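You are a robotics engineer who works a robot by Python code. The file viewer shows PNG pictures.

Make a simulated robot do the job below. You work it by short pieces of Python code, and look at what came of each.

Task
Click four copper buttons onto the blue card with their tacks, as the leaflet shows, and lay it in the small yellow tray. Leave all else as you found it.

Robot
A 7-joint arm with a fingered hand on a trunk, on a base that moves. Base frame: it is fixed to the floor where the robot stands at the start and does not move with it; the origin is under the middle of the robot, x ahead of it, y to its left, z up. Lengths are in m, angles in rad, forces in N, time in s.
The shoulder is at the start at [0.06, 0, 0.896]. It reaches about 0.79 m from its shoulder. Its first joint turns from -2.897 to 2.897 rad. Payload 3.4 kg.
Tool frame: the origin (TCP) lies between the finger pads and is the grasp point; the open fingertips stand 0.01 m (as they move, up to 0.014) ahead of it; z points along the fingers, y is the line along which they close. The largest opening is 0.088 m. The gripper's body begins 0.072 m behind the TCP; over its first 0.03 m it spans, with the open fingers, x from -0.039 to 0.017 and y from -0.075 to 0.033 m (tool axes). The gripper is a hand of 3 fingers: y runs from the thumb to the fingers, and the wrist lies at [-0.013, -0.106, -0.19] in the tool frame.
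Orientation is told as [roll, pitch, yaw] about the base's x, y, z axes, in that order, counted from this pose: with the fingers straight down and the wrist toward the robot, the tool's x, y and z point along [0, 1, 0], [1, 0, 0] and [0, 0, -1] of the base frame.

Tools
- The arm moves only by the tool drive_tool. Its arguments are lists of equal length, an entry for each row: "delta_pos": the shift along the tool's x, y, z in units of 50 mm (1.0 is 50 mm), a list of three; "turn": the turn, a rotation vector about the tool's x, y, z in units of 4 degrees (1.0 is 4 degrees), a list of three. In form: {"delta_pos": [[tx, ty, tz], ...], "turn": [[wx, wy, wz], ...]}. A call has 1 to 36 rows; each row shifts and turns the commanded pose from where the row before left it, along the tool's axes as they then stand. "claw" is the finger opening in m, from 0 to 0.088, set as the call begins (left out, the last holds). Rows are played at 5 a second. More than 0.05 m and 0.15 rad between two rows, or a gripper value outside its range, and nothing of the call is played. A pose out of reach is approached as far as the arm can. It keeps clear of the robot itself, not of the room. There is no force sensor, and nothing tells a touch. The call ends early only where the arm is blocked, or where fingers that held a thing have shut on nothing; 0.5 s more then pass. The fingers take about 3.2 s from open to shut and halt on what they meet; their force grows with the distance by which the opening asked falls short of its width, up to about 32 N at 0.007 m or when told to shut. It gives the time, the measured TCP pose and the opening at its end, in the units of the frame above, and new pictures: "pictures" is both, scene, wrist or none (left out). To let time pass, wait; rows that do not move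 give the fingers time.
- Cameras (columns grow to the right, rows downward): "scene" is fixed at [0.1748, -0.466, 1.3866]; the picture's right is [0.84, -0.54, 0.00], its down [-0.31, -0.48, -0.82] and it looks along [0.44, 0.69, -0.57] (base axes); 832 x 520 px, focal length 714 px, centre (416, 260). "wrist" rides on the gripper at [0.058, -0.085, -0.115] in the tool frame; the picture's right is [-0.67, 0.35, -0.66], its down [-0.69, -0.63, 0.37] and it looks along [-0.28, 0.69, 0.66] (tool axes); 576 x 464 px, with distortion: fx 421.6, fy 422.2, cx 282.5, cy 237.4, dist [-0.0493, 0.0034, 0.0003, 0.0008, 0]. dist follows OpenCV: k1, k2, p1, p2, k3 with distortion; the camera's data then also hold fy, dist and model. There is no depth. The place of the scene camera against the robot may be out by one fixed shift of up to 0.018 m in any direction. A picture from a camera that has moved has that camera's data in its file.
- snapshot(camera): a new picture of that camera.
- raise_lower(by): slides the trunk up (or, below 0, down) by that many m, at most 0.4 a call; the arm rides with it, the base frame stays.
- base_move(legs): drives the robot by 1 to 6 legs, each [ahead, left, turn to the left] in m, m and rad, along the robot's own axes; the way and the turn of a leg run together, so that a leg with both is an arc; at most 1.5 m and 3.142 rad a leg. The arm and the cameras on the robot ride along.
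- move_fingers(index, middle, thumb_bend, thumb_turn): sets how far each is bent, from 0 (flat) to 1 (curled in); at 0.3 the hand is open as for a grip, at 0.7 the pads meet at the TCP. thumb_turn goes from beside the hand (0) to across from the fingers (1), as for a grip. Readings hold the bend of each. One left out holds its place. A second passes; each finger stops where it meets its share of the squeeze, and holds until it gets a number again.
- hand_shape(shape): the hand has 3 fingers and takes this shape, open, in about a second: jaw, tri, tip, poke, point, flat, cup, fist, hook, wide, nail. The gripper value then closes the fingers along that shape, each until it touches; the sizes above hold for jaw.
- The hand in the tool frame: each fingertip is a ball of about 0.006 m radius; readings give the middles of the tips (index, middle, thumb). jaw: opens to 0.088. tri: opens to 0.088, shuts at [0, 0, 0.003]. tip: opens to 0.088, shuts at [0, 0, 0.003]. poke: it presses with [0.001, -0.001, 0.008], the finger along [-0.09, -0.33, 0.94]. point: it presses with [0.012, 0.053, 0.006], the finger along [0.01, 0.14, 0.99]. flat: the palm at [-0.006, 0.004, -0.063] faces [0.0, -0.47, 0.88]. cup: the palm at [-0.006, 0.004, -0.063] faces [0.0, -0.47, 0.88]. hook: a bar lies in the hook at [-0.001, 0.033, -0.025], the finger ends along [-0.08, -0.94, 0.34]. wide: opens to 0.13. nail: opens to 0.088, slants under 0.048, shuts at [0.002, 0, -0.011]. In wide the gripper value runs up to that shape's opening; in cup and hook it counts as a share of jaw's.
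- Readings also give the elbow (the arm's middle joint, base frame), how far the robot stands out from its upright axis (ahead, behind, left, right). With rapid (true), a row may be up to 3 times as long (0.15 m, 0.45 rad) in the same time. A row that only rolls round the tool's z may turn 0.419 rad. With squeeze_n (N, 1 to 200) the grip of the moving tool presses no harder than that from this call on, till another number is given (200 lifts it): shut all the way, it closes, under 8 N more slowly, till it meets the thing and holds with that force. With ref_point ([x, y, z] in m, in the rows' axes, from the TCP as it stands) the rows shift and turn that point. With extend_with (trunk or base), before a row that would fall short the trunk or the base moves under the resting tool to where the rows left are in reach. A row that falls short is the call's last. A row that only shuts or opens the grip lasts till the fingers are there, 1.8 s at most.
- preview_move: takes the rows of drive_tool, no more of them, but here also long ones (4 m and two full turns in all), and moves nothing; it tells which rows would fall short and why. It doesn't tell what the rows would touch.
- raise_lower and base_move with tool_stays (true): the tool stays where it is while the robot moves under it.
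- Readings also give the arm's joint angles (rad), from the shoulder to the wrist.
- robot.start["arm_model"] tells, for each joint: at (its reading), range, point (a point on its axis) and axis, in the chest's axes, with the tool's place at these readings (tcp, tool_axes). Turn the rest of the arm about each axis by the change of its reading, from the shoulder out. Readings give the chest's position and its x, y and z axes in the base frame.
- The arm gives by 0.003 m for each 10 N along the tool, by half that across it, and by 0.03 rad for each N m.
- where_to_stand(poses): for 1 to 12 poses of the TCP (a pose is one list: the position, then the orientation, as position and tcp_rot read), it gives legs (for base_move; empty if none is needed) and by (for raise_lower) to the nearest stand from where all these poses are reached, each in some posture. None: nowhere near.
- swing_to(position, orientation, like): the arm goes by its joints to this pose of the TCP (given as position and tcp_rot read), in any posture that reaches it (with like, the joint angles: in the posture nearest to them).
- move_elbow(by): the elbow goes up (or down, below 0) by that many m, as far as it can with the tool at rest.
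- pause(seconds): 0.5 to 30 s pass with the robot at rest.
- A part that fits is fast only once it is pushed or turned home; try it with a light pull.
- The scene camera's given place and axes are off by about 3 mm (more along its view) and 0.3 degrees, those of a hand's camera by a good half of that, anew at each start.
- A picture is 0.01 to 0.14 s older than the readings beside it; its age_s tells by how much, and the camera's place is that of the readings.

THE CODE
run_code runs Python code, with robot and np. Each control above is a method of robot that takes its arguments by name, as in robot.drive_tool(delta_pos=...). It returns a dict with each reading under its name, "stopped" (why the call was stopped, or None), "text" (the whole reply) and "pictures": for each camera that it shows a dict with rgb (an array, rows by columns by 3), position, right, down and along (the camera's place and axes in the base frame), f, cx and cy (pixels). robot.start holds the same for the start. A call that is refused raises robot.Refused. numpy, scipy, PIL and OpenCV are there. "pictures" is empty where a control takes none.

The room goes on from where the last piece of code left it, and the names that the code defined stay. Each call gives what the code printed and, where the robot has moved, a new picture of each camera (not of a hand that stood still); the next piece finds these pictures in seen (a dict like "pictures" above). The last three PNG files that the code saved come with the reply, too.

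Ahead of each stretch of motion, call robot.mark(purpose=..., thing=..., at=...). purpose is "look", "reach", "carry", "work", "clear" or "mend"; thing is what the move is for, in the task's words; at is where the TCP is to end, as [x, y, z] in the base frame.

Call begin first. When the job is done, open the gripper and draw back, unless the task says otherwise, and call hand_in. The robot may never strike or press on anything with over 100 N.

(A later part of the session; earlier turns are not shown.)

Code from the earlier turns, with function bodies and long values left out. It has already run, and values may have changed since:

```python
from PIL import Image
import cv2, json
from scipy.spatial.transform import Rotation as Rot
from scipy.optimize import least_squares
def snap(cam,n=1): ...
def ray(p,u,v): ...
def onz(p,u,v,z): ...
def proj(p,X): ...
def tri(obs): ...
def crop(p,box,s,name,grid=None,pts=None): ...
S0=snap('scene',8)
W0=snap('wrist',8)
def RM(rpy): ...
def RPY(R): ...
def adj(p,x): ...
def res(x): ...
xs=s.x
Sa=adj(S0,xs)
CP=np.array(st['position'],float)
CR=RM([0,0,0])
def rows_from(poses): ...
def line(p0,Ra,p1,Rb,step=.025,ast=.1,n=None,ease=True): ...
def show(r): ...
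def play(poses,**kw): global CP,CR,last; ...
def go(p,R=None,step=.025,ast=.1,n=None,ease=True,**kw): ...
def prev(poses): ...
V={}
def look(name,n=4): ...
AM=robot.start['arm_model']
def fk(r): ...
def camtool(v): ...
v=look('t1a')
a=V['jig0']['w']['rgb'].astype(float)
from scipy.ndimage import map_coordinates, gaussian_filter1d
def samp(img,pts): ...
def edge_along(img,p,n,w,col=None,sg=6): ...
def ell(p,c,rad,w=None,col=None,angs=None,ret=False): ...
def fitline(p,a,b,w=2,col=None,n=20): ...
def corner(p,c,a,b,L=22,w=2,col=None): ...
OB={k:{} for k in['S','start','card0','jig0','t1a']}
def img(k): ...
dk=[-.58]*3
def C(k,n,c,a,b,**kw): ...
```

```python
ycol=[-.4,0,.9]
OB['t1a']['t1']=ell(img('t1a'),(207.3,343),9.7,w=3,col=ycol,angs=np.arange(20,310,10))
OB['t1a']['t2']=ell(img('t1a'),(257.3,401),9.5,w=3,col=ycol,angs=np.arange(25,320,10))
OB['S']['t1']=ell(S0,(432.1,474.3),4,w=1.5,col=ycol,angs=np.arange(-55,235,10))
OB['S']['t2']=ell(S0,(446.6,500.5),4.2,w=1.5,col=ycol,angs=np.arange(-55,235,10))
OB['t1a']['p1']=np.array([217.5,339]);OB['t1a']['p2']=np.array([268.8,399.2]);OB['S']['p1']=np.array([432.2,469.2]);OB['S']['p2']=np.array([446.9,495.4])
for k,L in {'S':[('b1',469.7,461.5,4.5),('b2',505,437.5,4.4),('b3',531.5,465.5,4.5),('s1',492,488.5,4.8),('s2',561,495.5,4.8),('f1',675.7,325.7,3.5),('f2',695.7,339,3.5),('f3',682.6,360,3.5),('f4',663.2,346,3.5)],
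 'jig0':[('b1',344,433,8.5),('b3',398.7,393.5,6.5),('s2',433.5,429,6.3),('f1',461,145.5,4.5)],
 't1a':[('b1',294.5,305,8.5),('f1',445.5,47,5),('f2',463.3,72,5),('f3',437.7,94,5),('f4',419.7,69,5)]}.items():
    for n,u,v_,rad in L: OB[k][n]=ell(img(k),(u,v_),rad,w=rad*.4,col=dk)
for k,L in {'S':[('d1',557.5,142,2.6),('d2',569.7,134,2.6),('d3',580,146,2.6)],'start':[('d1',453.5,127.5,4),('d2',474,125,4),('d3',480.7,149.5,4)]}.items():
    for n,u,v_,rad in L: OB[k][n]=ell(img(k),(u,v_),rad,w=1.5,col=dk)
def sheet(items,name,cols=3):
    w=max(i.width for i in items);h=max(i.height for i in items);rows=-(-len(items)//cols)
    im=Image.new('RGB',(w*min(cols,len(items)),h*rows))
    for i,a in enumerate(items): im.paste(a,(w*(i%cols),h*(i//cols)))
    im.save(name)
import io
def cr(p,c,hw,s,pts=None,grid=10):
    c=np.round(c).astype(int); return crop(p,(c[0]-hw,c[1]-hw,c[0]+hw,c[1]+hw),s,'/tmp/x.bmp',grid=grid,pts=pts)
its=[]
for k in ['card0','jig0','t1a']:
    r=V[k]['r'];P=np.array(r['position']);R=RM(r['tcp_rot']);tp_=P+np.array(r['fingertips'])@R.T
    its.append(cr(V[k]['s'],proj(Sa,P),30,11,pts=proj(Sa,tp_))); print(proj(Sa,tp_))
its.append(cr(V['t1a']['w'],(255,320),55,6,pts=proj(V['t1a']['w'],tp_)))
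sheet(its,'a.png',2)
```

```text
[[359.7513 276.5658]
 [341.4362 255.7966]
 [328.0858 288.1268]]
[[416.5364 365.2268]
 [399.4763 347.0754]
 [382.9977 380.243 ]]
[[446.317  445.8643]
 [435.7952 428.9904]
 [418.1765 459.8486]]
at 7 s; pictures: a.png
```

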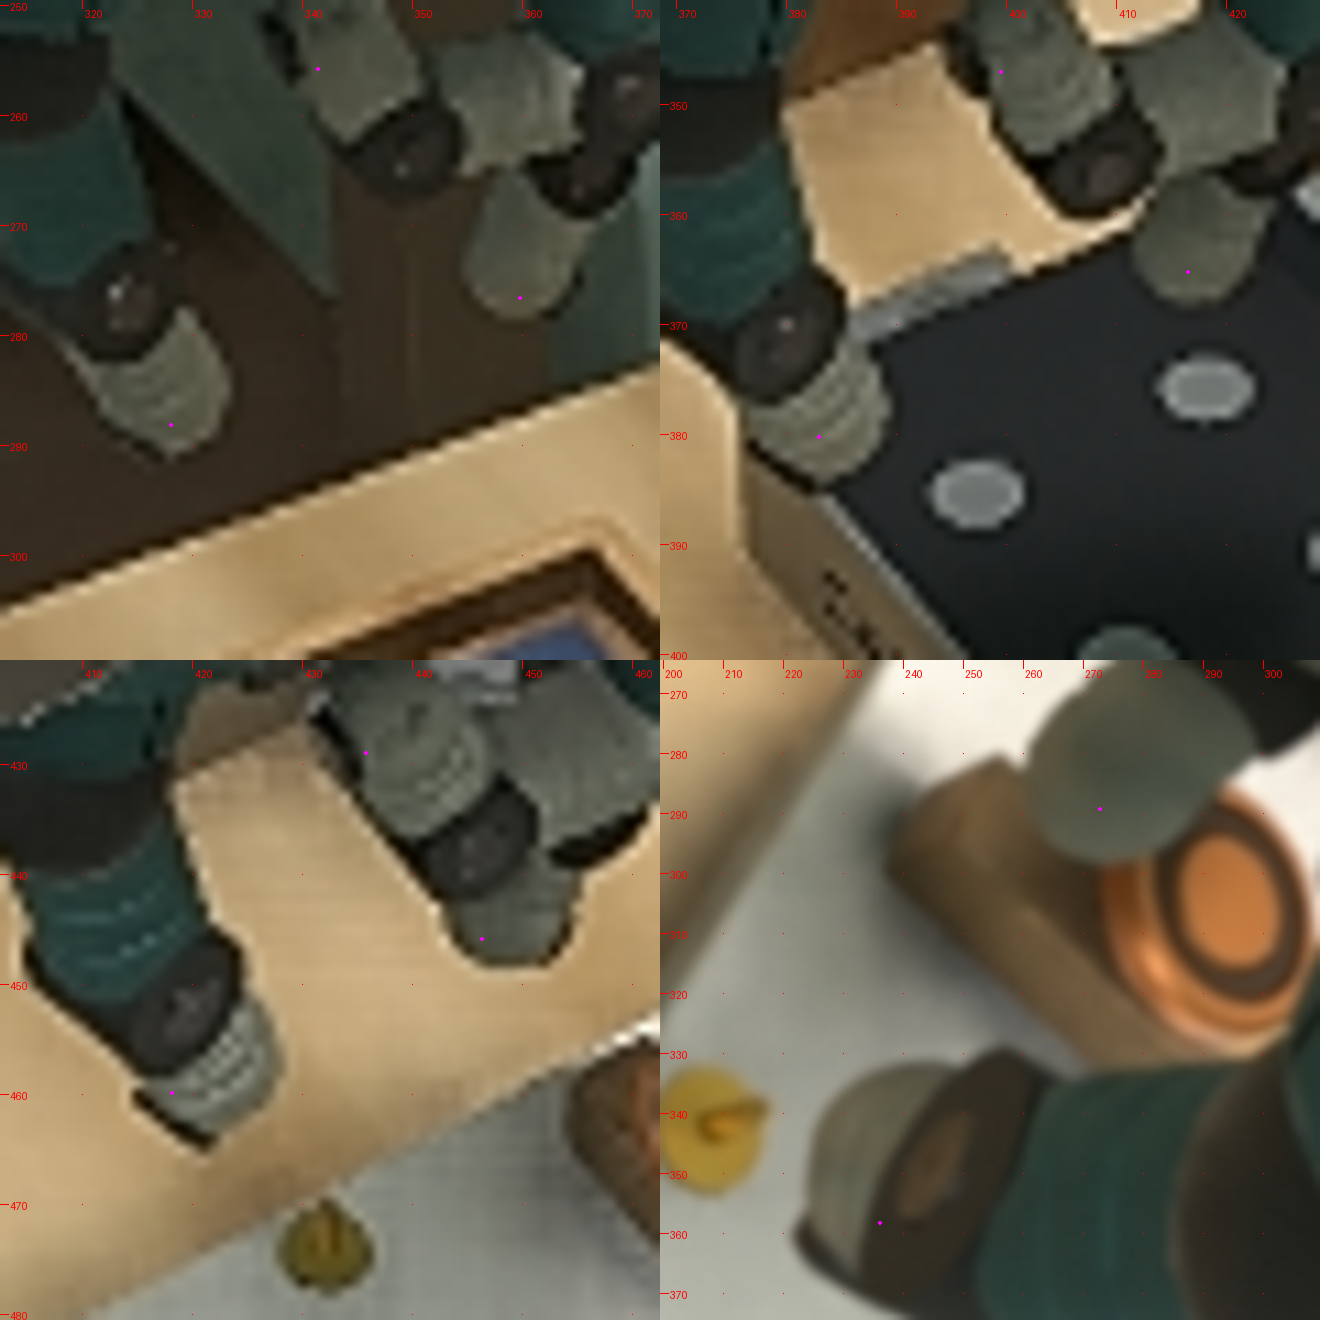

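```python
def circ(p,c,rad,angs,w=3,col=None,free=False):
    c=np.array(c,float)
    for it in range(2):
        E=np.array([edge_along(p['rgb'],c+rad*np.array([np.cos(a),np.sin(a)]),[np.cos(a),np.sin(a)],w,col)[0] for a in np.radians(angs)])
        s=least_squares(lambda x:np.r_[np.linalg.norm(E-x[:2],axis=1)-x[2],(x[2]-rad)*(0.01 if free else 10)],np.r_[c,rad],loss='soft_l1',f_scale=.4);c=s.x[:2]
    return s.x
TIPW={};TIPS={}
for k,i,c,rad,an in [('start',0,(294,223),11.5,(70,220)),('start',1,(314.5,245.5),11.5,(60,200)),('card0',0,(279.5,275.5),13.5,(60,230)),('card0',2,(236,362),18,(175,275)),('t1a',0,(274,284.7),13.7,(60,230)),('t1a',2,(241.5,349),17.7,(175,275))]:
    print(k,i,circ(V[k]['w'],c,rad,np.arange(*an,5),free=True),circ(V[k]['w'],c,rad,np.arange(*an,5)))
    TIPW[k,i]=circ(V[k]['w'],c,rad,np.arange(*an,5))[:2]
TIPS={('start',0):(336.5,160.3),('start',1):(342.2,164.7),('start',2):(265.3,181.3),('card0',0):(359.8,273.5),('card0',2):(328.3,285.7),('jig0',0):(417,362.5),('jig0',2):(383.7,378.6),('t1a',0):(448.7,442.8),('t1a',2):(421.8,457.7)}
Mp0=np.array([0.0577,-0.085,-0.1157]); 
MR0=Rot.from_matrix([RM(V[k]['r']['tcp_rot']).T@np.c_[V[k]['w']['right'],V[k]['w']['down'],V[k]['w']['along']] for k in V]).mean().as_matrix()
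def wcam(P,R,m,rgb=None):
    M=R@Rot.from_rotvec(m[3:6]).as_matrix()@MR0
    return dict(position=P+R@(Mp0+m[:3]),right=M[:,0],down=M[:,1],along=M[:,2],f=421.6,fy=422.2,cx=282.5,cy=237.4,dist=W0['dist'],rgb=rgb)
def BA(extra=None,verbose=True):
    global xs,Sa,xm,PT,POSE,coff
    views=[k for k in OB if k!='S']
    names=sorted({n for k in OB for n in OB[k] if sum(n in OB[j] for j in OB)>1})
    X0=np.array([tri([(Sa if k=='S' else V[k]['w'],*OB[k][n]) for k in OB if n in OB[k]])[0] for n in names])
    nv=len(views)
    def un(x):
        pose={k:(np.array(V[k]['r']['position'])+x[15+6*i:18+6*i],Rot.from_rotvec(x[18+6*i:21+6*i]).as_matrix()@RM(V[k]['r']['tcp_rot'])) for i,k in enumerate(views)}
        return x[:6],x[6:12],x[12:15],pose,dict(zip(names,X0+x[15+6*nv:].reshape(-1,3)))
    def res(x,rep=False):
        s,m,co,pose,pt=un(x);S=adj(S0,s);r=[s[:3]/.012,s[3:]/.006,m[:3]/.002,m[3:]/.004,x[15:15+6*nv]/np.tile([.001]*3+[.002]*3,nv),co/.01]
        for k in OB:
            cam=S if k=='S' else wcam(*pose[k],m)
            ns=[n for n in OB[k] if n in pt]
            e=np.atleast_2d(proj(cam,np.array([pt[n] for n in ns])))-np.array([OB[k][n] for n in ns]); r.append(e.ravel()/.35)
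            if rep: print(k,{n:np.round(a,1).tolist() for n,a in zip(ns,e) if np.abs(a).max()>.5},'rms',np.sqrt((e**2).mean()))
            if k!='S':
                P,R=pose[k]; r.append((P+R@Mp0-V[k]['w']['position'])/.001); r.append((P-V[k]['CP']-co)/.0012)
                for i in range(3):
                    T=P+R@np.array(V[k]['r']['fingertips'][i])
                    if (k,i) in TIPW: e=proj(cam,T)-TIPW[k,i]; r.append(e/2); rep and print('  tipw',i,e)
                    if (k,i) in TIPS: e=proj(S,T)-TIPS[k,i]; r.append(e/.9); rep and print('  tips',i,e)
        for g in(['j1','j2','j3','j4'],['h1','h2','h3','h4'],['l1','l2','l3','l4'],['t1','t2'],['b1','b3','s2']):
            z=np.array([pt[n][2] for n in g]); r.append((z-z.mean())/.0001)
        if extra: r.append(extra(pt))
        return np.concatenate(r)
    sol=least_squares(res,np.zeros(15+6*nv+3*len(names)),loss='soft_l1',f_scale=2,x_scale=.001)
    xs,xm,coff,POSE,PT=un(sol.x);Sa=adj(S0,xs)
    if verbose:
        res(sol.x,True);print('scene',xs,'mount',xm,'coff',coff)
        for k in views: print(k,POSE[k][0],RPY(POSE[k][1]),'-read',POSE[k][0]-V[k]['r']['position'],'-cmd',POSE[k][0]-V[k]['CP'])
        for n in names: print(n,PT[n])
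BA()
```

```text
start 0 [295.7036 222.3352  12.8614] [294.4168 223.283   11.5179]
start 1 [315.6578 244.7248  12.5118] [314.8885 245.6214  11.5133]
card0 0 [280.0397 275.4998  13.8272] [279.7199 275.726   13.513 ]
card0 2 [237.0224 362.8655  19.0503] [236.1821 362.0688  18.002 ]
t1a 0 [274.4972 284.3046  14.3942] [273.809  284.788   13.7201]
t1a 2 [242.101  349.6228  18.0457] [241.8227 349.3611  17.7007]
S {'s2': [-0.6, -0.1]} rms 0.11087478379846356
start {} rms 0.043660173525631604
  tipw 0 [0.2781 0.4963]
  tips 0 [0.2581 0.0049]
  tipw 1 [-0.6091 -0.9484]
  tips 1 [-0.3864 -0.1773]
  tips 2 [ 0.0224 -0.2141]
card0 {'j3': [-2.3, -1.8], 'j4': [27.4, 20.7]} rms 7.699512312609912
  tipw 0 [-0.4956 -0.0982]
  tips 0 [0.4014 0.522 ]
  tipw 2 [ 0.9626 -0.0598]
  tips 2 [ 0.3259 -0.0286]
jig0 {'s2': [1.3, -0.1]} rms 0.31686206533720224
  tips 0 [0.482  0.5324]
  tips 2 [ 0.353  -0.4273]
t1a {} rms 0.0791677617446243
  tipw 0 [ 1.533  -0.6165]
  tips 0 [-0.0007  0.0327]
  tipw 2 [-2.3332  2.5231]
  tips 2 [-1.0957 -0.823 ]
scene [ 0.0086 -0.0088 -0.0044 -0.0003  0.0002 -0.0037] mount [ 0.0005 -0.0011 -0.0006  0.0037 -0.0043  0.0015] coff [-0.0006 -0.0021  0.0003]
start [0.4949 0.2614 0.966 ] [-0.0016 -0.0001 -0.0003] -read [-0.0005 -0.0008 -0.0004] -cmd [-0.0005 -0.0008 -0.0004]
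card0 [0.475  0.1269 0.8916] [-0.0036 -0.0024  0.0005] -read [0.     0.0002 0.0015] -cmd [ 0.     -0.0031  0.0016]
jig0 [ 0.4674 -0.0076  0.8602] [-0.0026 -0.0017 -0.0003] -read [-0.0002 -0.0001  0.0004] -cmd [-0.0006 -0.0026  0.0002]
t1a [ 0.4555 -0.0909  0.8258] [-0.0005 -0.0024  0.    ] -read [ 0.0009 -0.0001  0.0004] -cmd [-0.0015 -0.0019 -0.0002]
b1 [ 0.4836 -0.112   0.8084]
b3 [ 0.532  -0.1496  0.8084]
c1 [0.4446 0.1714 0.7979]
c2 [0.5242 0.1715 0.7986]
c3 [0.5239 0.1117 0.799 ]
c4 [0.4443 0.1116 0.7991]
d1 [0.8248 0.1603 0.958 ]
d2 [0.8332 0.1486 0.9725]
d3 [0.8294 0.1233 0.9658]
f1 [ 0.7664 -0.1164  0.858 ]
f2 [ 0.7663 -0.1438  0.8582]
f3 [ 0.7524 -0.1438  0.8344]
f4 [ 0.7524 -0.1164  0.8343]
h1 [0.4802 0.1554 0.7986]
h2 [0.5079 0.1554 0.7986]
h3 [0.5081 0.1276 0.7986]
h4 [0.4802 0.1275 0.7986]
j1 [0.4811 0.0217 0.8035]
j2 [0.509  0.0217 0.8035]
j3 [ 0.5088 -0.0065  0.8036]
j4 [ 0.4813 -0.0061  0.8034]
l1 [0.5863 0.0772 0.7833]
l2 [0.636  0.0772 0.7833]
l3 [ 0.6365 -0.0826  0.7833]
l4 [ 0.5866 -0.0826  0.7833]
m1 [ 0.4072 -0.0855  0.7885]
p1 [ 0.4515 -0.092   0.7976]
p2 [ 0.4459 -0.1257  0.7976]
s2 [ 0.5316 -0.191   0.8083]
t1 [ 0.4515 -0.0921  0.7898]
t2 [ 0.4459 -0.1258  0.7898]
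at 7 s; pictures: none, as the robot has not moved
```

```python
OB['card0']['j1']=OB['card0'].pop('j4')
BA()
def WC(k): return wcam(*POSE[k],xm,V[k]['w']['rgb'])
def circ3(cam,E,z):
    X=np.array([onz(cam,*e,z) for e in E])[:,:2]
    s=least_squares(lambda x:(np.linalg.norm(X-x[:2],axis=1)-x[2])*1e3,np.r_[X.mean(0),.005],loss='soft_l1',f_scale=.15);return s.x,np.std(s.fun)
c=WC('t1a')
print('tack',circ3(c,ell(c,(207.3,343),9.7,w=3,col=ycol,angs=np.arange(20,310,10),ret=True)[1],PT['t1'][2]))
print('seat',circ3(c,ell(c,(103.5,137),11.5,col=dk,ret=True)[1],PT['j1'][2]))
c=WC('card0');print('hole',circ3(c,ell(c,(154,347),3.7,w=2,col=[-.9,-.4,0],ret=True)[1],PT['h1'][2]))
crop(V['jig0']['w'],(285,370,450,464),8,'a.png',grid=10)
crop(V['t1a']['w'],(340,370,430,450),10,'b.png',grid=10)
crop(V['card0']['w'],(270,30,450,130),7,'c.png',grid=10)
```

```text
S {'s2': [-0.5, -0.1]} rms 0.10667397949589204
start {} rms 0.03698673213495557
  tipw 0 [0.1879 0.549 ]
  tips 0 [ 0.2655 -0.0458]
  tipw 1 [-0.6332 -0.8839]
  tips 1 [-0.3644 -0.2278]
  tips 2 [-0.0425 -0.4562]
card0 {} rms 0.03626290030247128
  tipw 0 [-0.5174 -0.1087]
  tips 0 [0.4323 0.6381]
  tipw 2 [ 0.9683 -0.0869]
  tips 2 [0.3938 0.0378]
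jig0 {'s2': [1.4, -0.1]} rms 0.3059329882681711
  tips 0 [0.3589 0.5193]
  tips 2 [ 0.2247 -0.4892]
t1a {} rms 0.040209917671036995
  tipw 0 [ 1.5172 -0.6433]
  tips 0 [0.1244 0.2038]
  tipw 2 [-2.3344  2.4797]
  tips 2 [-0.9522 -0.6777]
scene [ 0.0062 -0.0074 -0.0053 -0.0013 -0.0035 -0.0053] mount [-0.0001 -0.0014 -0.0003  0.0008 -0.0015  0.0002] coff [-0.0006 -0.0021  0.0003]
start [0.4948 0.2611 0.9662] [-0.0027 -0.0004 -0.0009] -read [-0.0006 -0.0011 -0.0002] -cmd [-0.0006 -0.0011 -0.0002]
card0 [0.4755 0.1275 0.8909] [-0.002  -0.0034  0.0006] -read [0.0005 0.0008 0.0008] -cmd [ 0.0005 -0.0025  0.0009]
jig0 [ 0.4671 -0.0077  0.8606] [-0.0026 -0.0013  0.0002] -read [-0.0005 -0.0002  0.0008] -cmd [-0.0009 -0.0027  0.0006]
t1a [ 0.4556 -0.091   0.8258] [-0.0004 -0.0023  0.0004] -read [ 0.001  -0.0002  0.0004] -cmd [-0.0014 -0.002  -0.0002]
b1 [ 0.4836 -0.1119  0.8086]
b3 [ 0.5321 -0.1494  0.8086]
c1 [0.4455 0.1722 0.7969]
c2 [0.5252 0.1723 0.7977]
c3 [0.5252 0.1124 0.7976]
c4 [0.4452 0.1125 0.7982]
d1 [0.8248 0.1601 0.9589]
d2 [0.8331 0.1484 0.9735]
d3 [0.8293 0.1232 0.9667]
f1 [ 0.7668 -0.1162  0.8586]
f2 [ 0.7667 -0.1436  0.8587]
f3 [ 0.7529 -0.1436  0.8349]
f4 [ 0.7529 -0.1162  0.8348]
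h1 [0.4811 0.1563 0.7977]
h2 [0.5089 0.1562 0.7977]
h3 [0.5091 0.1284 0.7977]
h4 [0.4812 0.1284 0.7977]
j1 [0.4811 0.0215 0.8038]
j2 [0.5091 0.0216 0.8038]
j3 [ 0.5091 -0.0064  0.8038]
j4 [ 0.4811 -0.0064  0.8038]
l1 [0.5869 0.0775 0.7834]
l2 [0.6369 0.0775 0.7834]
l3 [ 0.6372 -0.0823  0.7834]
l4 [ 0.587  -0.0824  0.7834]
m1 [ 0.4073 -0.0855  0.7887]
p1 [ 0.4516 -0.092   0.7978]
p2 [ 0.4459 -0.1255  0.7977]
s2 [ 0.5318 -0.1907  0.8085]
t1 [ 0.4516 -0.0921  0.7899]
t2 [ 0.446  -0.1256  0.7899]
tack (array([ 0.4516, -0.0921,  0.0044]), np.float64(0.059844631893999946))
seat (array([ 0.4812, -0.0064,  0.0047]), np.float64(0.05277164788352768))
hole (array([0.4812, 0.1284, 0.0017]), np.float64(0.05852187994944731))
at 7 s; pictures: a.png, b.png, c.png
```

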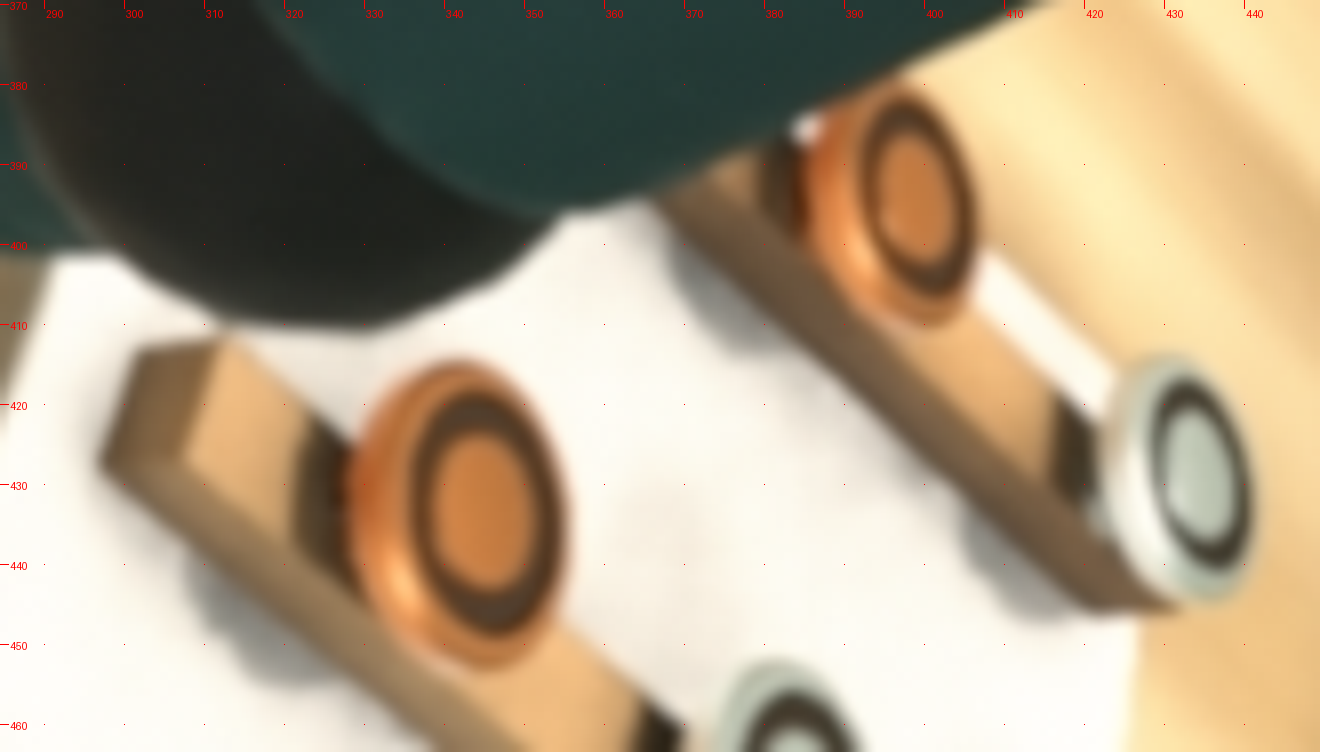

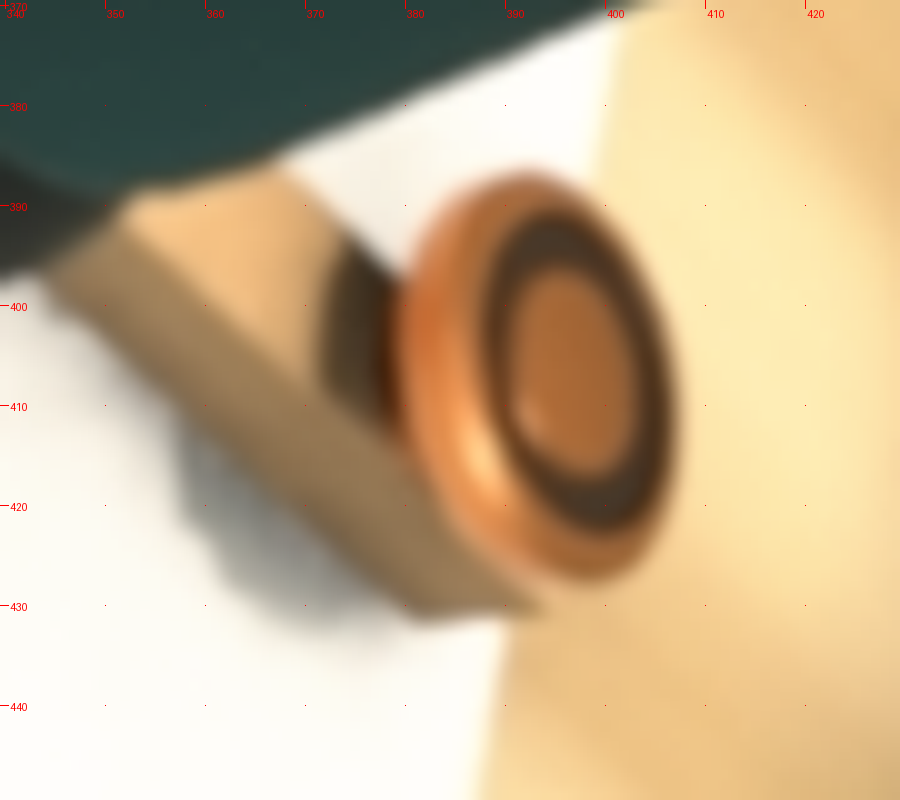

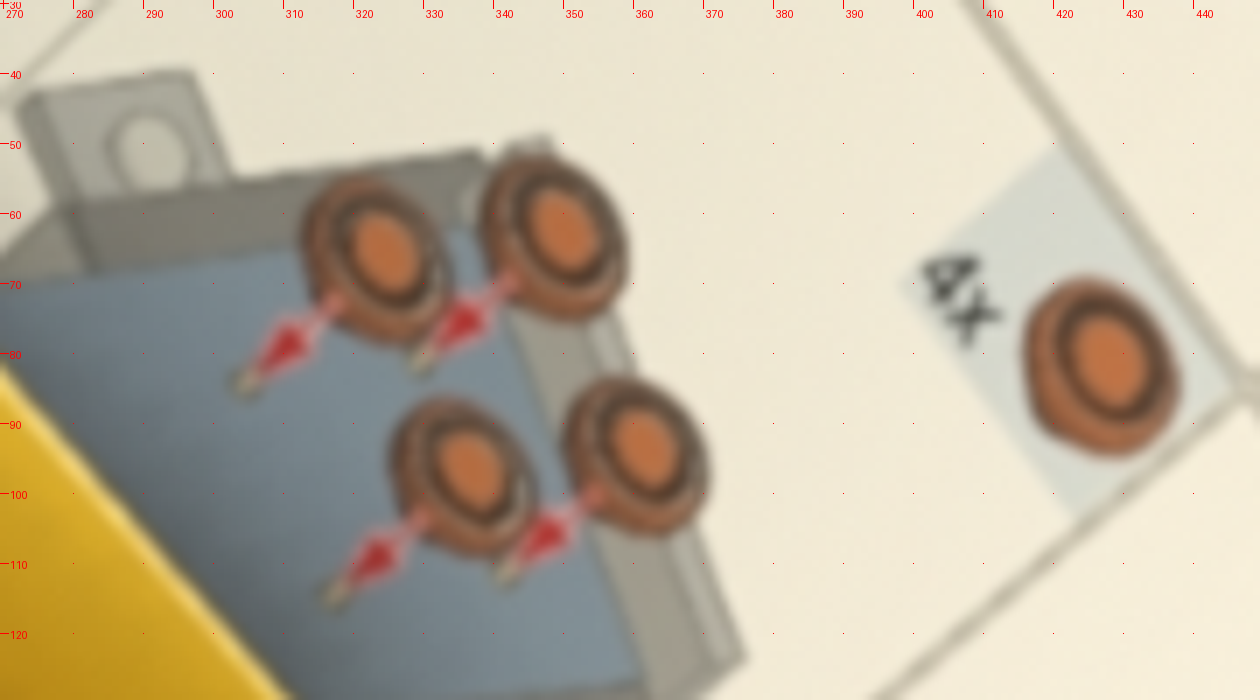

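```python
robot.mark(purpose='reach',thing='first tack',at=[0.4516,-0.0921,0.7985])
r=go((0.4528,-0.0901,0.8015),step=.01,claw=0.014)
v=look('t1b')
# landmark model: circles (centre, radius, normal, colour of the edge outward) and lines
LMC={}
nz=np.array([0,0,1.]);nl=np.cross(PT['f2']-PT['f1'],PT['f4']-PT['f1']);nl/=np.linalg.norm(nl)
def ring(c,rad,n=nz,N=24):
    a=np.cross(n,[0,1,0]);a/=np.linalg.norm(a);b=np.cross(n,a);t=np.linspace(0,2*np.pi,N,endpoint=False)
    D=np.cos(t)[:,None]*a+np.sin(t)[:,None]*b;return c+rad*D,D,np.cross(n,D)
c=WC('t1a');print('bin',circ3(c,ell(c,(294.5,305),8.5,w=3,col=dk,ret=True)[1],PT['b1'][2]))
PT['b4']=onz(c,*ell(c,(396.5,406.5),8,w=3.3,col=dk),PT['b1'][2]);PT['b2']=onz(Sa,*OB['S']['b2'],PT['b1'][2]);PT['s1']=onz(Sa,*OB['S']['s1'],PT['b1'][2])
print(PT['b2'],PT['b4'],PT['s1'])
for n in['j1','j2','j3','j4']: LMC[n]=(*ring(PT[n],.0047),dk)
for n in['b1','b2','b3','b4','s1','s2']: LMC[n]=(*ring(PT[n],.0045),dk)
for n in['f1','f2','f3','f4']: LMC[n]=(*ring(PT[n],.0043,nl),dk)
for n in['t1','t2']: LMC[n]=(*ring(PT[n],.0044),ycol)
def seg(a,b,out,N=30):
    t=np.linspace(.06,.94,N)[:,None];d=(b-a)/np.linalg.norm(b-a);return a+(b-a)*t,np.tile(out,(N,1)),np.tile(d,(N,1))
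bl=[0,-.3,-.95]
LMC['la']=(*seg(PT['l1'],PT['l4'],[-1,0,0]),bl);LMC['lb']=(*seg(PT['l2'],PT['l3'],[1,0,0]),bl);LMC['lc']=(*seg(PT['l1'],PT['l2'],[0,1,0],15),bl);LMC['ld']=(*seg(PT['l3'],PT['l4'],[0,-1,0],15),bl)
from matplotlib.path import Path as MP
```

```text
t 8.4 pos [0.4517, -0.0932, 0.8023] rot [-0.003, -0.001, 0.0] open 0.0158 stop None 
  cmd [ 0.4528 -0.0901  0.8015] [0. 0. 0.] tips [[0.0001, 0.0133, 0.0032], [-0.0066, -0.0027, -0.0396], [0.0007, -0.0126, 0.0023]] bend [0.64, 0.93, 0.63, 1.0] 
  q [-0.115, 0.021, -0.473, 2.213, 0.656, 0.365, -0.909]
bin (array([ 0.4837, -0.112 ,  0.005 ]), np.float64(0.15495247027507233))
[ 0.532  -0.1072  0.8086] [ 0.482  -0.1912  0.8086] [ 0.4821 -0.1492  0.8086]
Traceback (most recent call last):
  File "code12", line 22, in <module>
    from matplotlib.path import Path as MP
ModuleNotFoundError: No module named 'matplotlib'
at 8 s; pictures: scene, wrist
```

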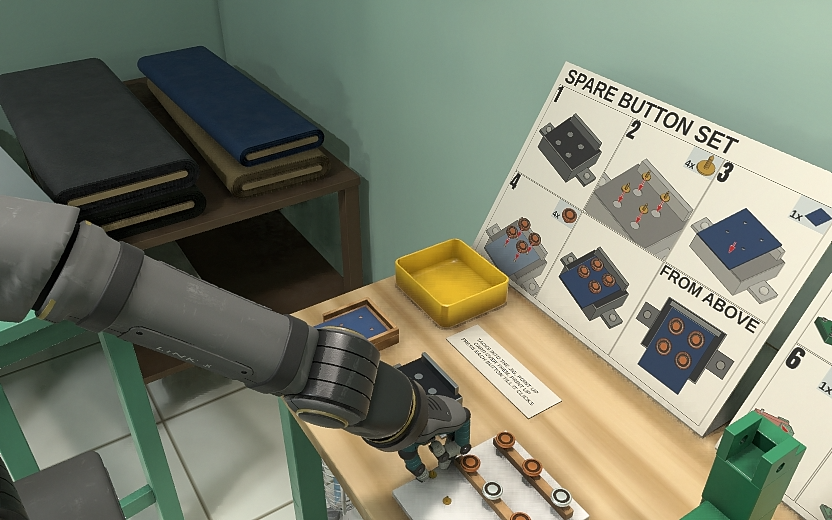

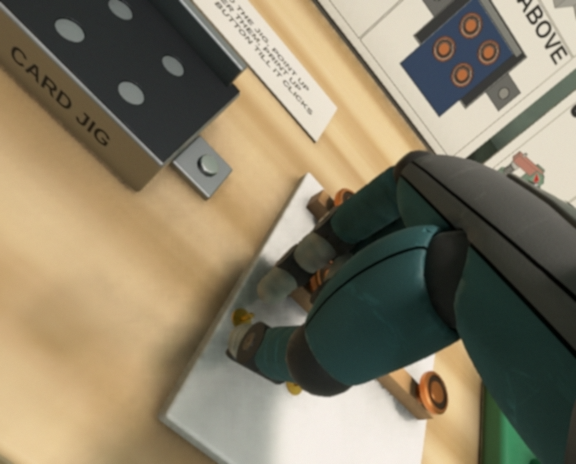

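```python
for n in['b1','b2','b3','b4','s1','s2']: LMC[n]=(*ring(PT[n],.0049),dk)
def mkmask(poly):
    m=np.zeros((464,576),np.uint8);cv2.fillPoly(m,[np.array(poly,np.int32)],1);return m
HM=mkmask([(576,195),(520,168),(500,165),(415,145),(390,160),(332,196),(295,228),(252,280),(250,310),(222,335),(213,378),(270,410),(330,416),(356,398),(460,347),(545,464),(576,464)])
def edges(cam,L,w,mask=None,thr=4):
    out=[]
    H,Wd=cam['rgb'].shape[:2]
    for n,(X,D,T,col) in L.items():
        if ((X-cam['position'])@cam['along']).min()<.03: continue
        u=proj(cam,X);t=proj(cam,X+1e-4*T)-u;d=proj(cam,X+1e-4*np.array(D))-u
        nn=np.c_[-t[:,1],t[:,0]];nn/=np.linalg.norm(nn,axis=1)[:,None];nn*=np.sign((nn*d).sum(1))[:,None]
        for x,a,b in zip(X,u,nn):
            if not(4<a[0]<Wd-5 and 4<a[1]<H-5) or (mask is not None and mask[int(a[1]),int(a[0])]): continue
            e,m=edge_along(cam['rgb'],a,b,w,col)
            if m>thr: out.append((n,x,e,b))
    return out
def locate(k,skip=(),mask=None,quiet=False):
    v=V[k];P0=np.array(v['r']['position'])+[0,0,.0003];Ra=RM(v['r']['tcp_rot']);x=np.zeros(6)
    ps=lambda x:(P0+x[:3],Rot.from_rotvec(x[3:]).as_matrix()@Ra)
    L={n:a for n,a in LMC.items() if n not in skip}
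    for w in(4,2.5,1.5):
        E=edges(wcam(*ps(x),xm,v['w']['rgb']),L,w,HM if mask is None else mask)
        X=np.array([e[1] for e in E]);U=np.array([e[2] for e in E]);N=np.array([e[3] for e in E])
        s=least_squares(lambda x:np.r_[((proj(wcam(*ps(x),xm),X)-U)*N).sum(1)/.6,x[:3]/.001,x[3:]/.002],x,loss='cauchy',f_scale=1.5,x_scale=.001);x=s.x
    POSE[k]=ps(x);sd=np.sqrt(np.diag(np.linalg.inv(s.jac.T@s.jac)))
    if not quiet: print(k,'P',POSE[k][0],'rpy',RPY(POSE[k][1]),'-cmd',(POSE[k][0]-v['CP'])*1e3,'-read',(POSE[k][0]-v['r']['position'])*1e3,'sd',(sd[:3]*1e3).round(2),'n',len(E),'med',np.median(np.abs(s.fun[:-6]))*.6,sorted({e[0] for e in E}))
    return POSE[k]
def tipsw(k):
    P,R=POSE[k];return P+np.array(V[k]['r']['fingertips'])@R.T
def SC(k):
    q=dict(Sa);q['rgb']=V[k]['s']['rgb'];return q
def both(k,X=None,pts=None,name='a.png',hw=48,hs=24):
    X=POSE[k][0]-[0,0,.005] if X is None else X
    sheet([cr(WC(k),proj(WC(k),X),hw,360/hw,pts=None if pts is None else proj(WC(k),pts)),cr(SC(k),proj(Sa,X),hs,360/hs,pts=None if pts is None else proj(Sa,pts))],name)
for k in['jig0','t1a','t1b']: locate(k)
print(tipsw('t1b'))
both('t1b',pts=np.r_[tipsw('t1b'),[PT['t1'],PT['p1']]])
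```

```text
jig0 P [ 0.4671 -0.0079  0.8603] rpy [-0.0005 -0.0022  0.0001] -cmd [-0.8927 -2.9033  0.3262] -read [-0.4927 -0.4033  0.5262] sd [0.08 0.07 0.14] n 254 med 0.14147447236267824 ['b1', 'b3', 'f1', 'j1', 'j2', 'j3', 'j4', 'la', 'lb', 'lc', 's2']
t1a P [ 0.4555 -0.091   0.8258] rpy [-0.0001 -0.0024  0.0004] -cmd [-1.545  -1.9551 -0.1761] -read [ 0.855  -0.1551  0.4239] sd [0.06 0.06 0.08] n 312 med 0.1389975787372875 ['b4', 'f1', 'f2', 'f3', 'f4', 'j1', 'j2', 'j3', 'j4', 'la', 'lb', 'ld', 't1', 't2']
t1b P [ 0.4517 -0.0932  0.8021] rpy [-0.001  -0.0016 -0.    ] -cmd [-1.0803 -3.0611  0.6313] -read [ 0.0197  0.0389 -0.1687] sd [0.08 0.06 0.08] n 270 med 0.17502461722726517 ['b4', 'f1', 'f2', 'f3', 'f4', 'j1', 'j2', 'j3', 'j4', 'la', 'lb', 'ld', 't1']
[[ 0.465  -0.0931  0.799 ]
 [ 0.449  -0.0997  0.8417]
 [ 0.4391 -0.0925  0.7998]]
at 8 s; pictures: a.png
```

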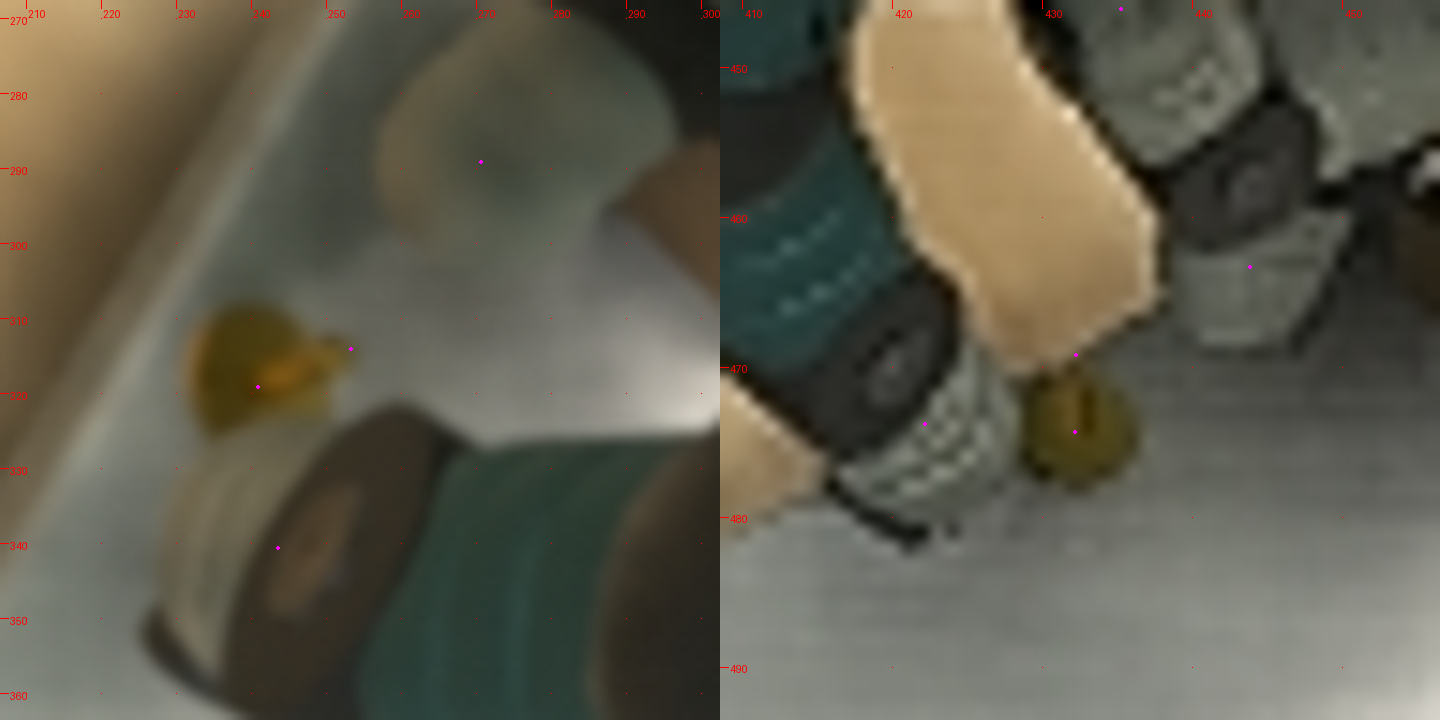

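```python
r=go(CP+[-.0002,.0009,-.0036],n=2)
look('t1c');locate('t1c');print(tipsw('t1c'))
def grip(claw,n=1,**kw): return play([(CP.copy(),CR.copy())]*n,claw=claw,**kw)
e=POSE['t1c'][0]-[.4516,-.0921,.7984];print(e)
if abs(e[2])<.0007 and np.abs(e[:2]).max()<.0012:
    r=grip(0,squeeze_n=5)
    look('t1d');locate('t1d',skip=['t1']);print(tipsw('t1d'))
    both('t1d',pts=np.r_[tipsw('t1d'),[PT['t1'],PT['p1']]])
```

```text
t 9.1 pos [0.4533, -0.0923, 0.7982] rot [-0.003, -0.001, 0.0] open 0.0159 stop None 
  cmd [ 0.4526 -0.0892  0.7979] [0. 0. 0.] tips [[0.0001, 0.0133, 0.0032], [-0.0066, -0.0027, -0.0396], [-0.0002, -0.0142, 0.0027]] bend [0.64, 0.93, 0.63, 1.0] 
  q [-0.113, 0.031, -0.471, 2.218, 0.688, 0.354, -0.937]
t1c P [ 0.4521 -0.0926  0.7983] rpy [-0.0009 -0.0017 -0.0004] -cmd [-0.5045 -3.4156  0.3967] -read [-1.2045 -0.3156  0.0967] sd [0.08 0.06 0.08] n 262 med 0.19547070292009572 ['b4', 'f1', 'f2', 'f3', 'f4', 'j1', 'j2', 'j3', 'j4', 'la', 'lb', 'ld', 't1']
[[ 0.4654 -0.0925  0.7951]
 [ 0.4493 -0.0992  0.8379]
 [ 0.4379 -0.0928  0.7956]]
[ 0.0005 -0.0005 -0.0001]
t 10.6 pos [0.452, -0.0923, 0.7982] rot [-0.003, -0.001, 0.0] open 0.0002 stop None 
  cmd [ 0.4526 -0.0892  0.7979] [0. 0. 0.] tips [[0.0011, 0.0036, 0.0031], [-0.007, -0.003, -0.0422], [-0.0002, -0.0067, 0.0025]] bend [0.7, 0.95, 0.71, 1.0] 
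  q [-0.115, 0.03, -0.469, 2.218, 0.686, 0.354, -0.935]
t1d P [ 0.4518 -0.0918  0.7982] rpy [-0.0007 -0.0018  0.0003] -cmd [-0.7524 -2.6188  0.2941] -read [-0.1524  0.4812 -0.0059] sd [0.11 0.07 0.09] n 255 med 0.19751766891204373 ['b4', 'f1', 'f2', 'f3', 'f4', 'j1', 'j2', 'j3', 'j4', 'la', 'lb', 'ld']
[[ 0.4555 -0.0907  0.7951]
 [ 0.4488 -0.0988  0.8404]
 [ 0.4452 -0.092   0.7957]]
at 11 s; pictures: scene, wrist, a.png
```

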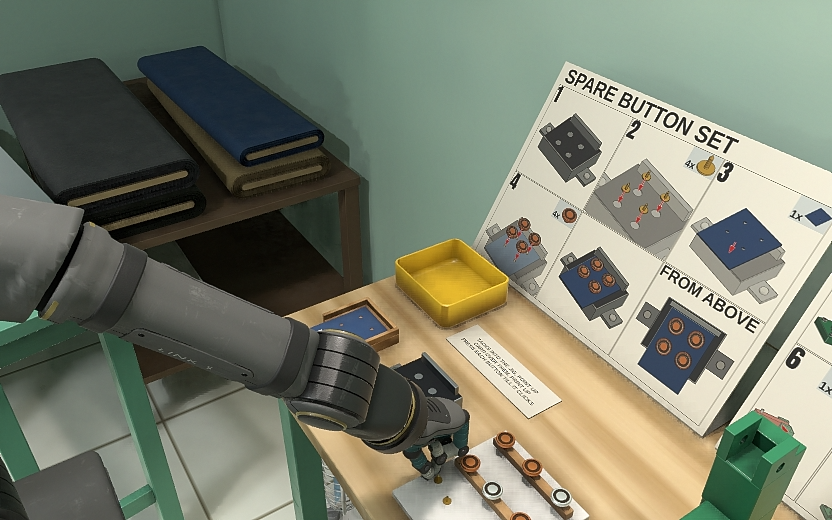

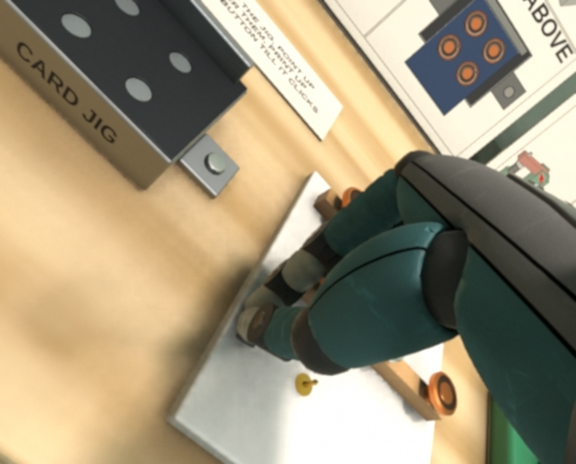

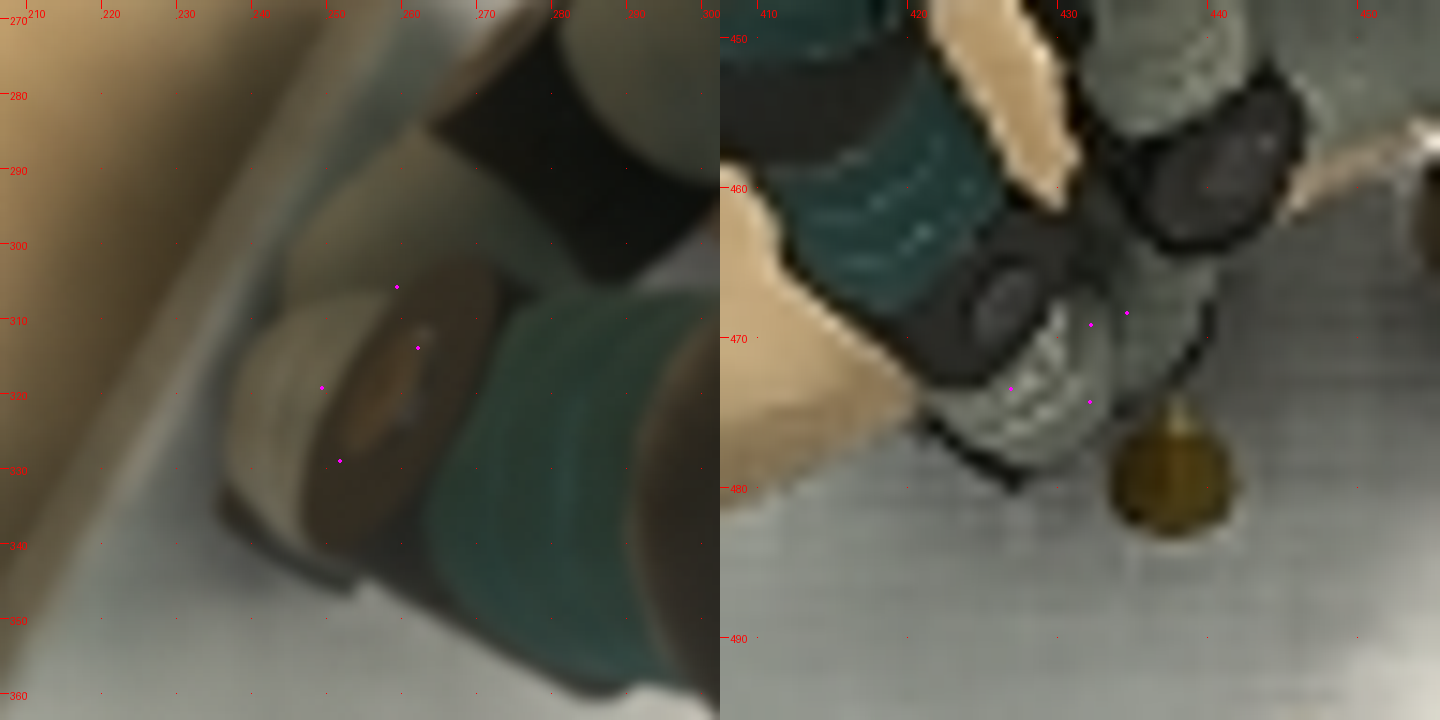

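```python
def ball(k,X0,angw,angs,rad=.0058,draw=None):
    X=np.array(X0,float)
    for w in(4,2.5,2):
        rs=[]
        for cam,an,ww in((WC(k),angw,w),(SC(k),angs,w/2.2)):
            c=proj(cam,X);rp=rad*cam['f']/((X-cam['position'])@cam['along'])
            for a in np.radians(np.arange(*an,6)):
                n=np.array([np.cos(a),np.sin(a)]);e,m=edge_along(cam['rgb'],c+rp*n,n,ww);rs.append((*ray(cam,*e),.15 if 'dist' in cam else .3))
        s=least_squares(lambda x:np.r_[[(np.linalg.norm(np.cross(x[:3]-o,d))-x[3])*1e3/sg for o,d,sg in rs],(x[3]-rad)/.0001],np.r_[X,rad],loss='cauchy',x_scale=.001);X=s.x[:3]
    P,R=POSE[k];print(k,'ball',s.x,'tool',R.T@(X-P)*1e3,'med',np.median(np.abs(s.fun)))
    return X
def outline(cam,X,rad):
    d=X-cam['position'];d/=np.linalg.norm(d);return proj(cam,ring(X,rad,d,30)[0])
its=[]
for k in['t1a','t1c','t1d']:
    T=tipsw(k);print(np.array(V[k]['r']['fingertips'])[[0,2]]*1e3)
    a=ball(k,T[0]+([.001,0,0] if k=='t1d' else 0),(180,235) if k=='t1d' else (60,230),(20,100) if k=='t1d' else (60,160));b=ball(k,T[2]+[.001,0,0],(165,275),(-40,80))
    for cam,hw in((WC(k),55),(SC(k),24)):
        its.append(cr(cam,proj(cam,(a+b)/2),hw,230/hw,pts=np.r_[outline(cam,a,.0058),outline(cam,b,.0058)]))
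sheet(its,'a.png',2)
t1n=onz(Sa,*ell(SC('t1d'),(437.6,479.5),4,w=1.5,col=[.5,.5,.7],angs=np.arange(-55,200,10)),PT['t1'][2]);print(t1n)
both('t1c',name='b.png')
```

```text
[[ -0.3  16.    2.3]
 [  0.2 -17.1   2.1]]
t1a ball [ 0.4711 -0.0909  0.8237  0.0057] tool [ 0.0561 15.6804  2.1443] med 0.47227790591293617
t1a ball [ 0.4398 -0.091   0.8234  0.0059] tool [ -0.078  -15.6611   2.3781] med 0.2831329738099961
[[  0.1  13.3   3.2]
 [ -0.2 -14.2   2.7]]
t1c ball [ 0.4655 -0.0929  0.7952  0.0058] tool [-0.2913 13.4448  3.095 ] med 0.4265593671518945
t1c ball [ 0.4389 -0.0921  0.7973  0.0062] tool [  0.5506 -13.1867   0.977 ] med 0.5966590438049755
[[ 1.1  3.6  3.1]
 [-0.2 -6.7  2.5]]
t1d ball [ 0.4544 -0.0897  0.7956  0.0058] tool [2.1616 2.5603 2.6174] med 0.33349032934778683
t1d ball [ 0.4469 -0.0913  0.7964  0.0058] tool [ 0.5028 -4.9443  1.7843] med 0.5163586755620335
[ 0.4526 -0.1004  0.7899]
at 11 s; pictures: a.png, b.png
```

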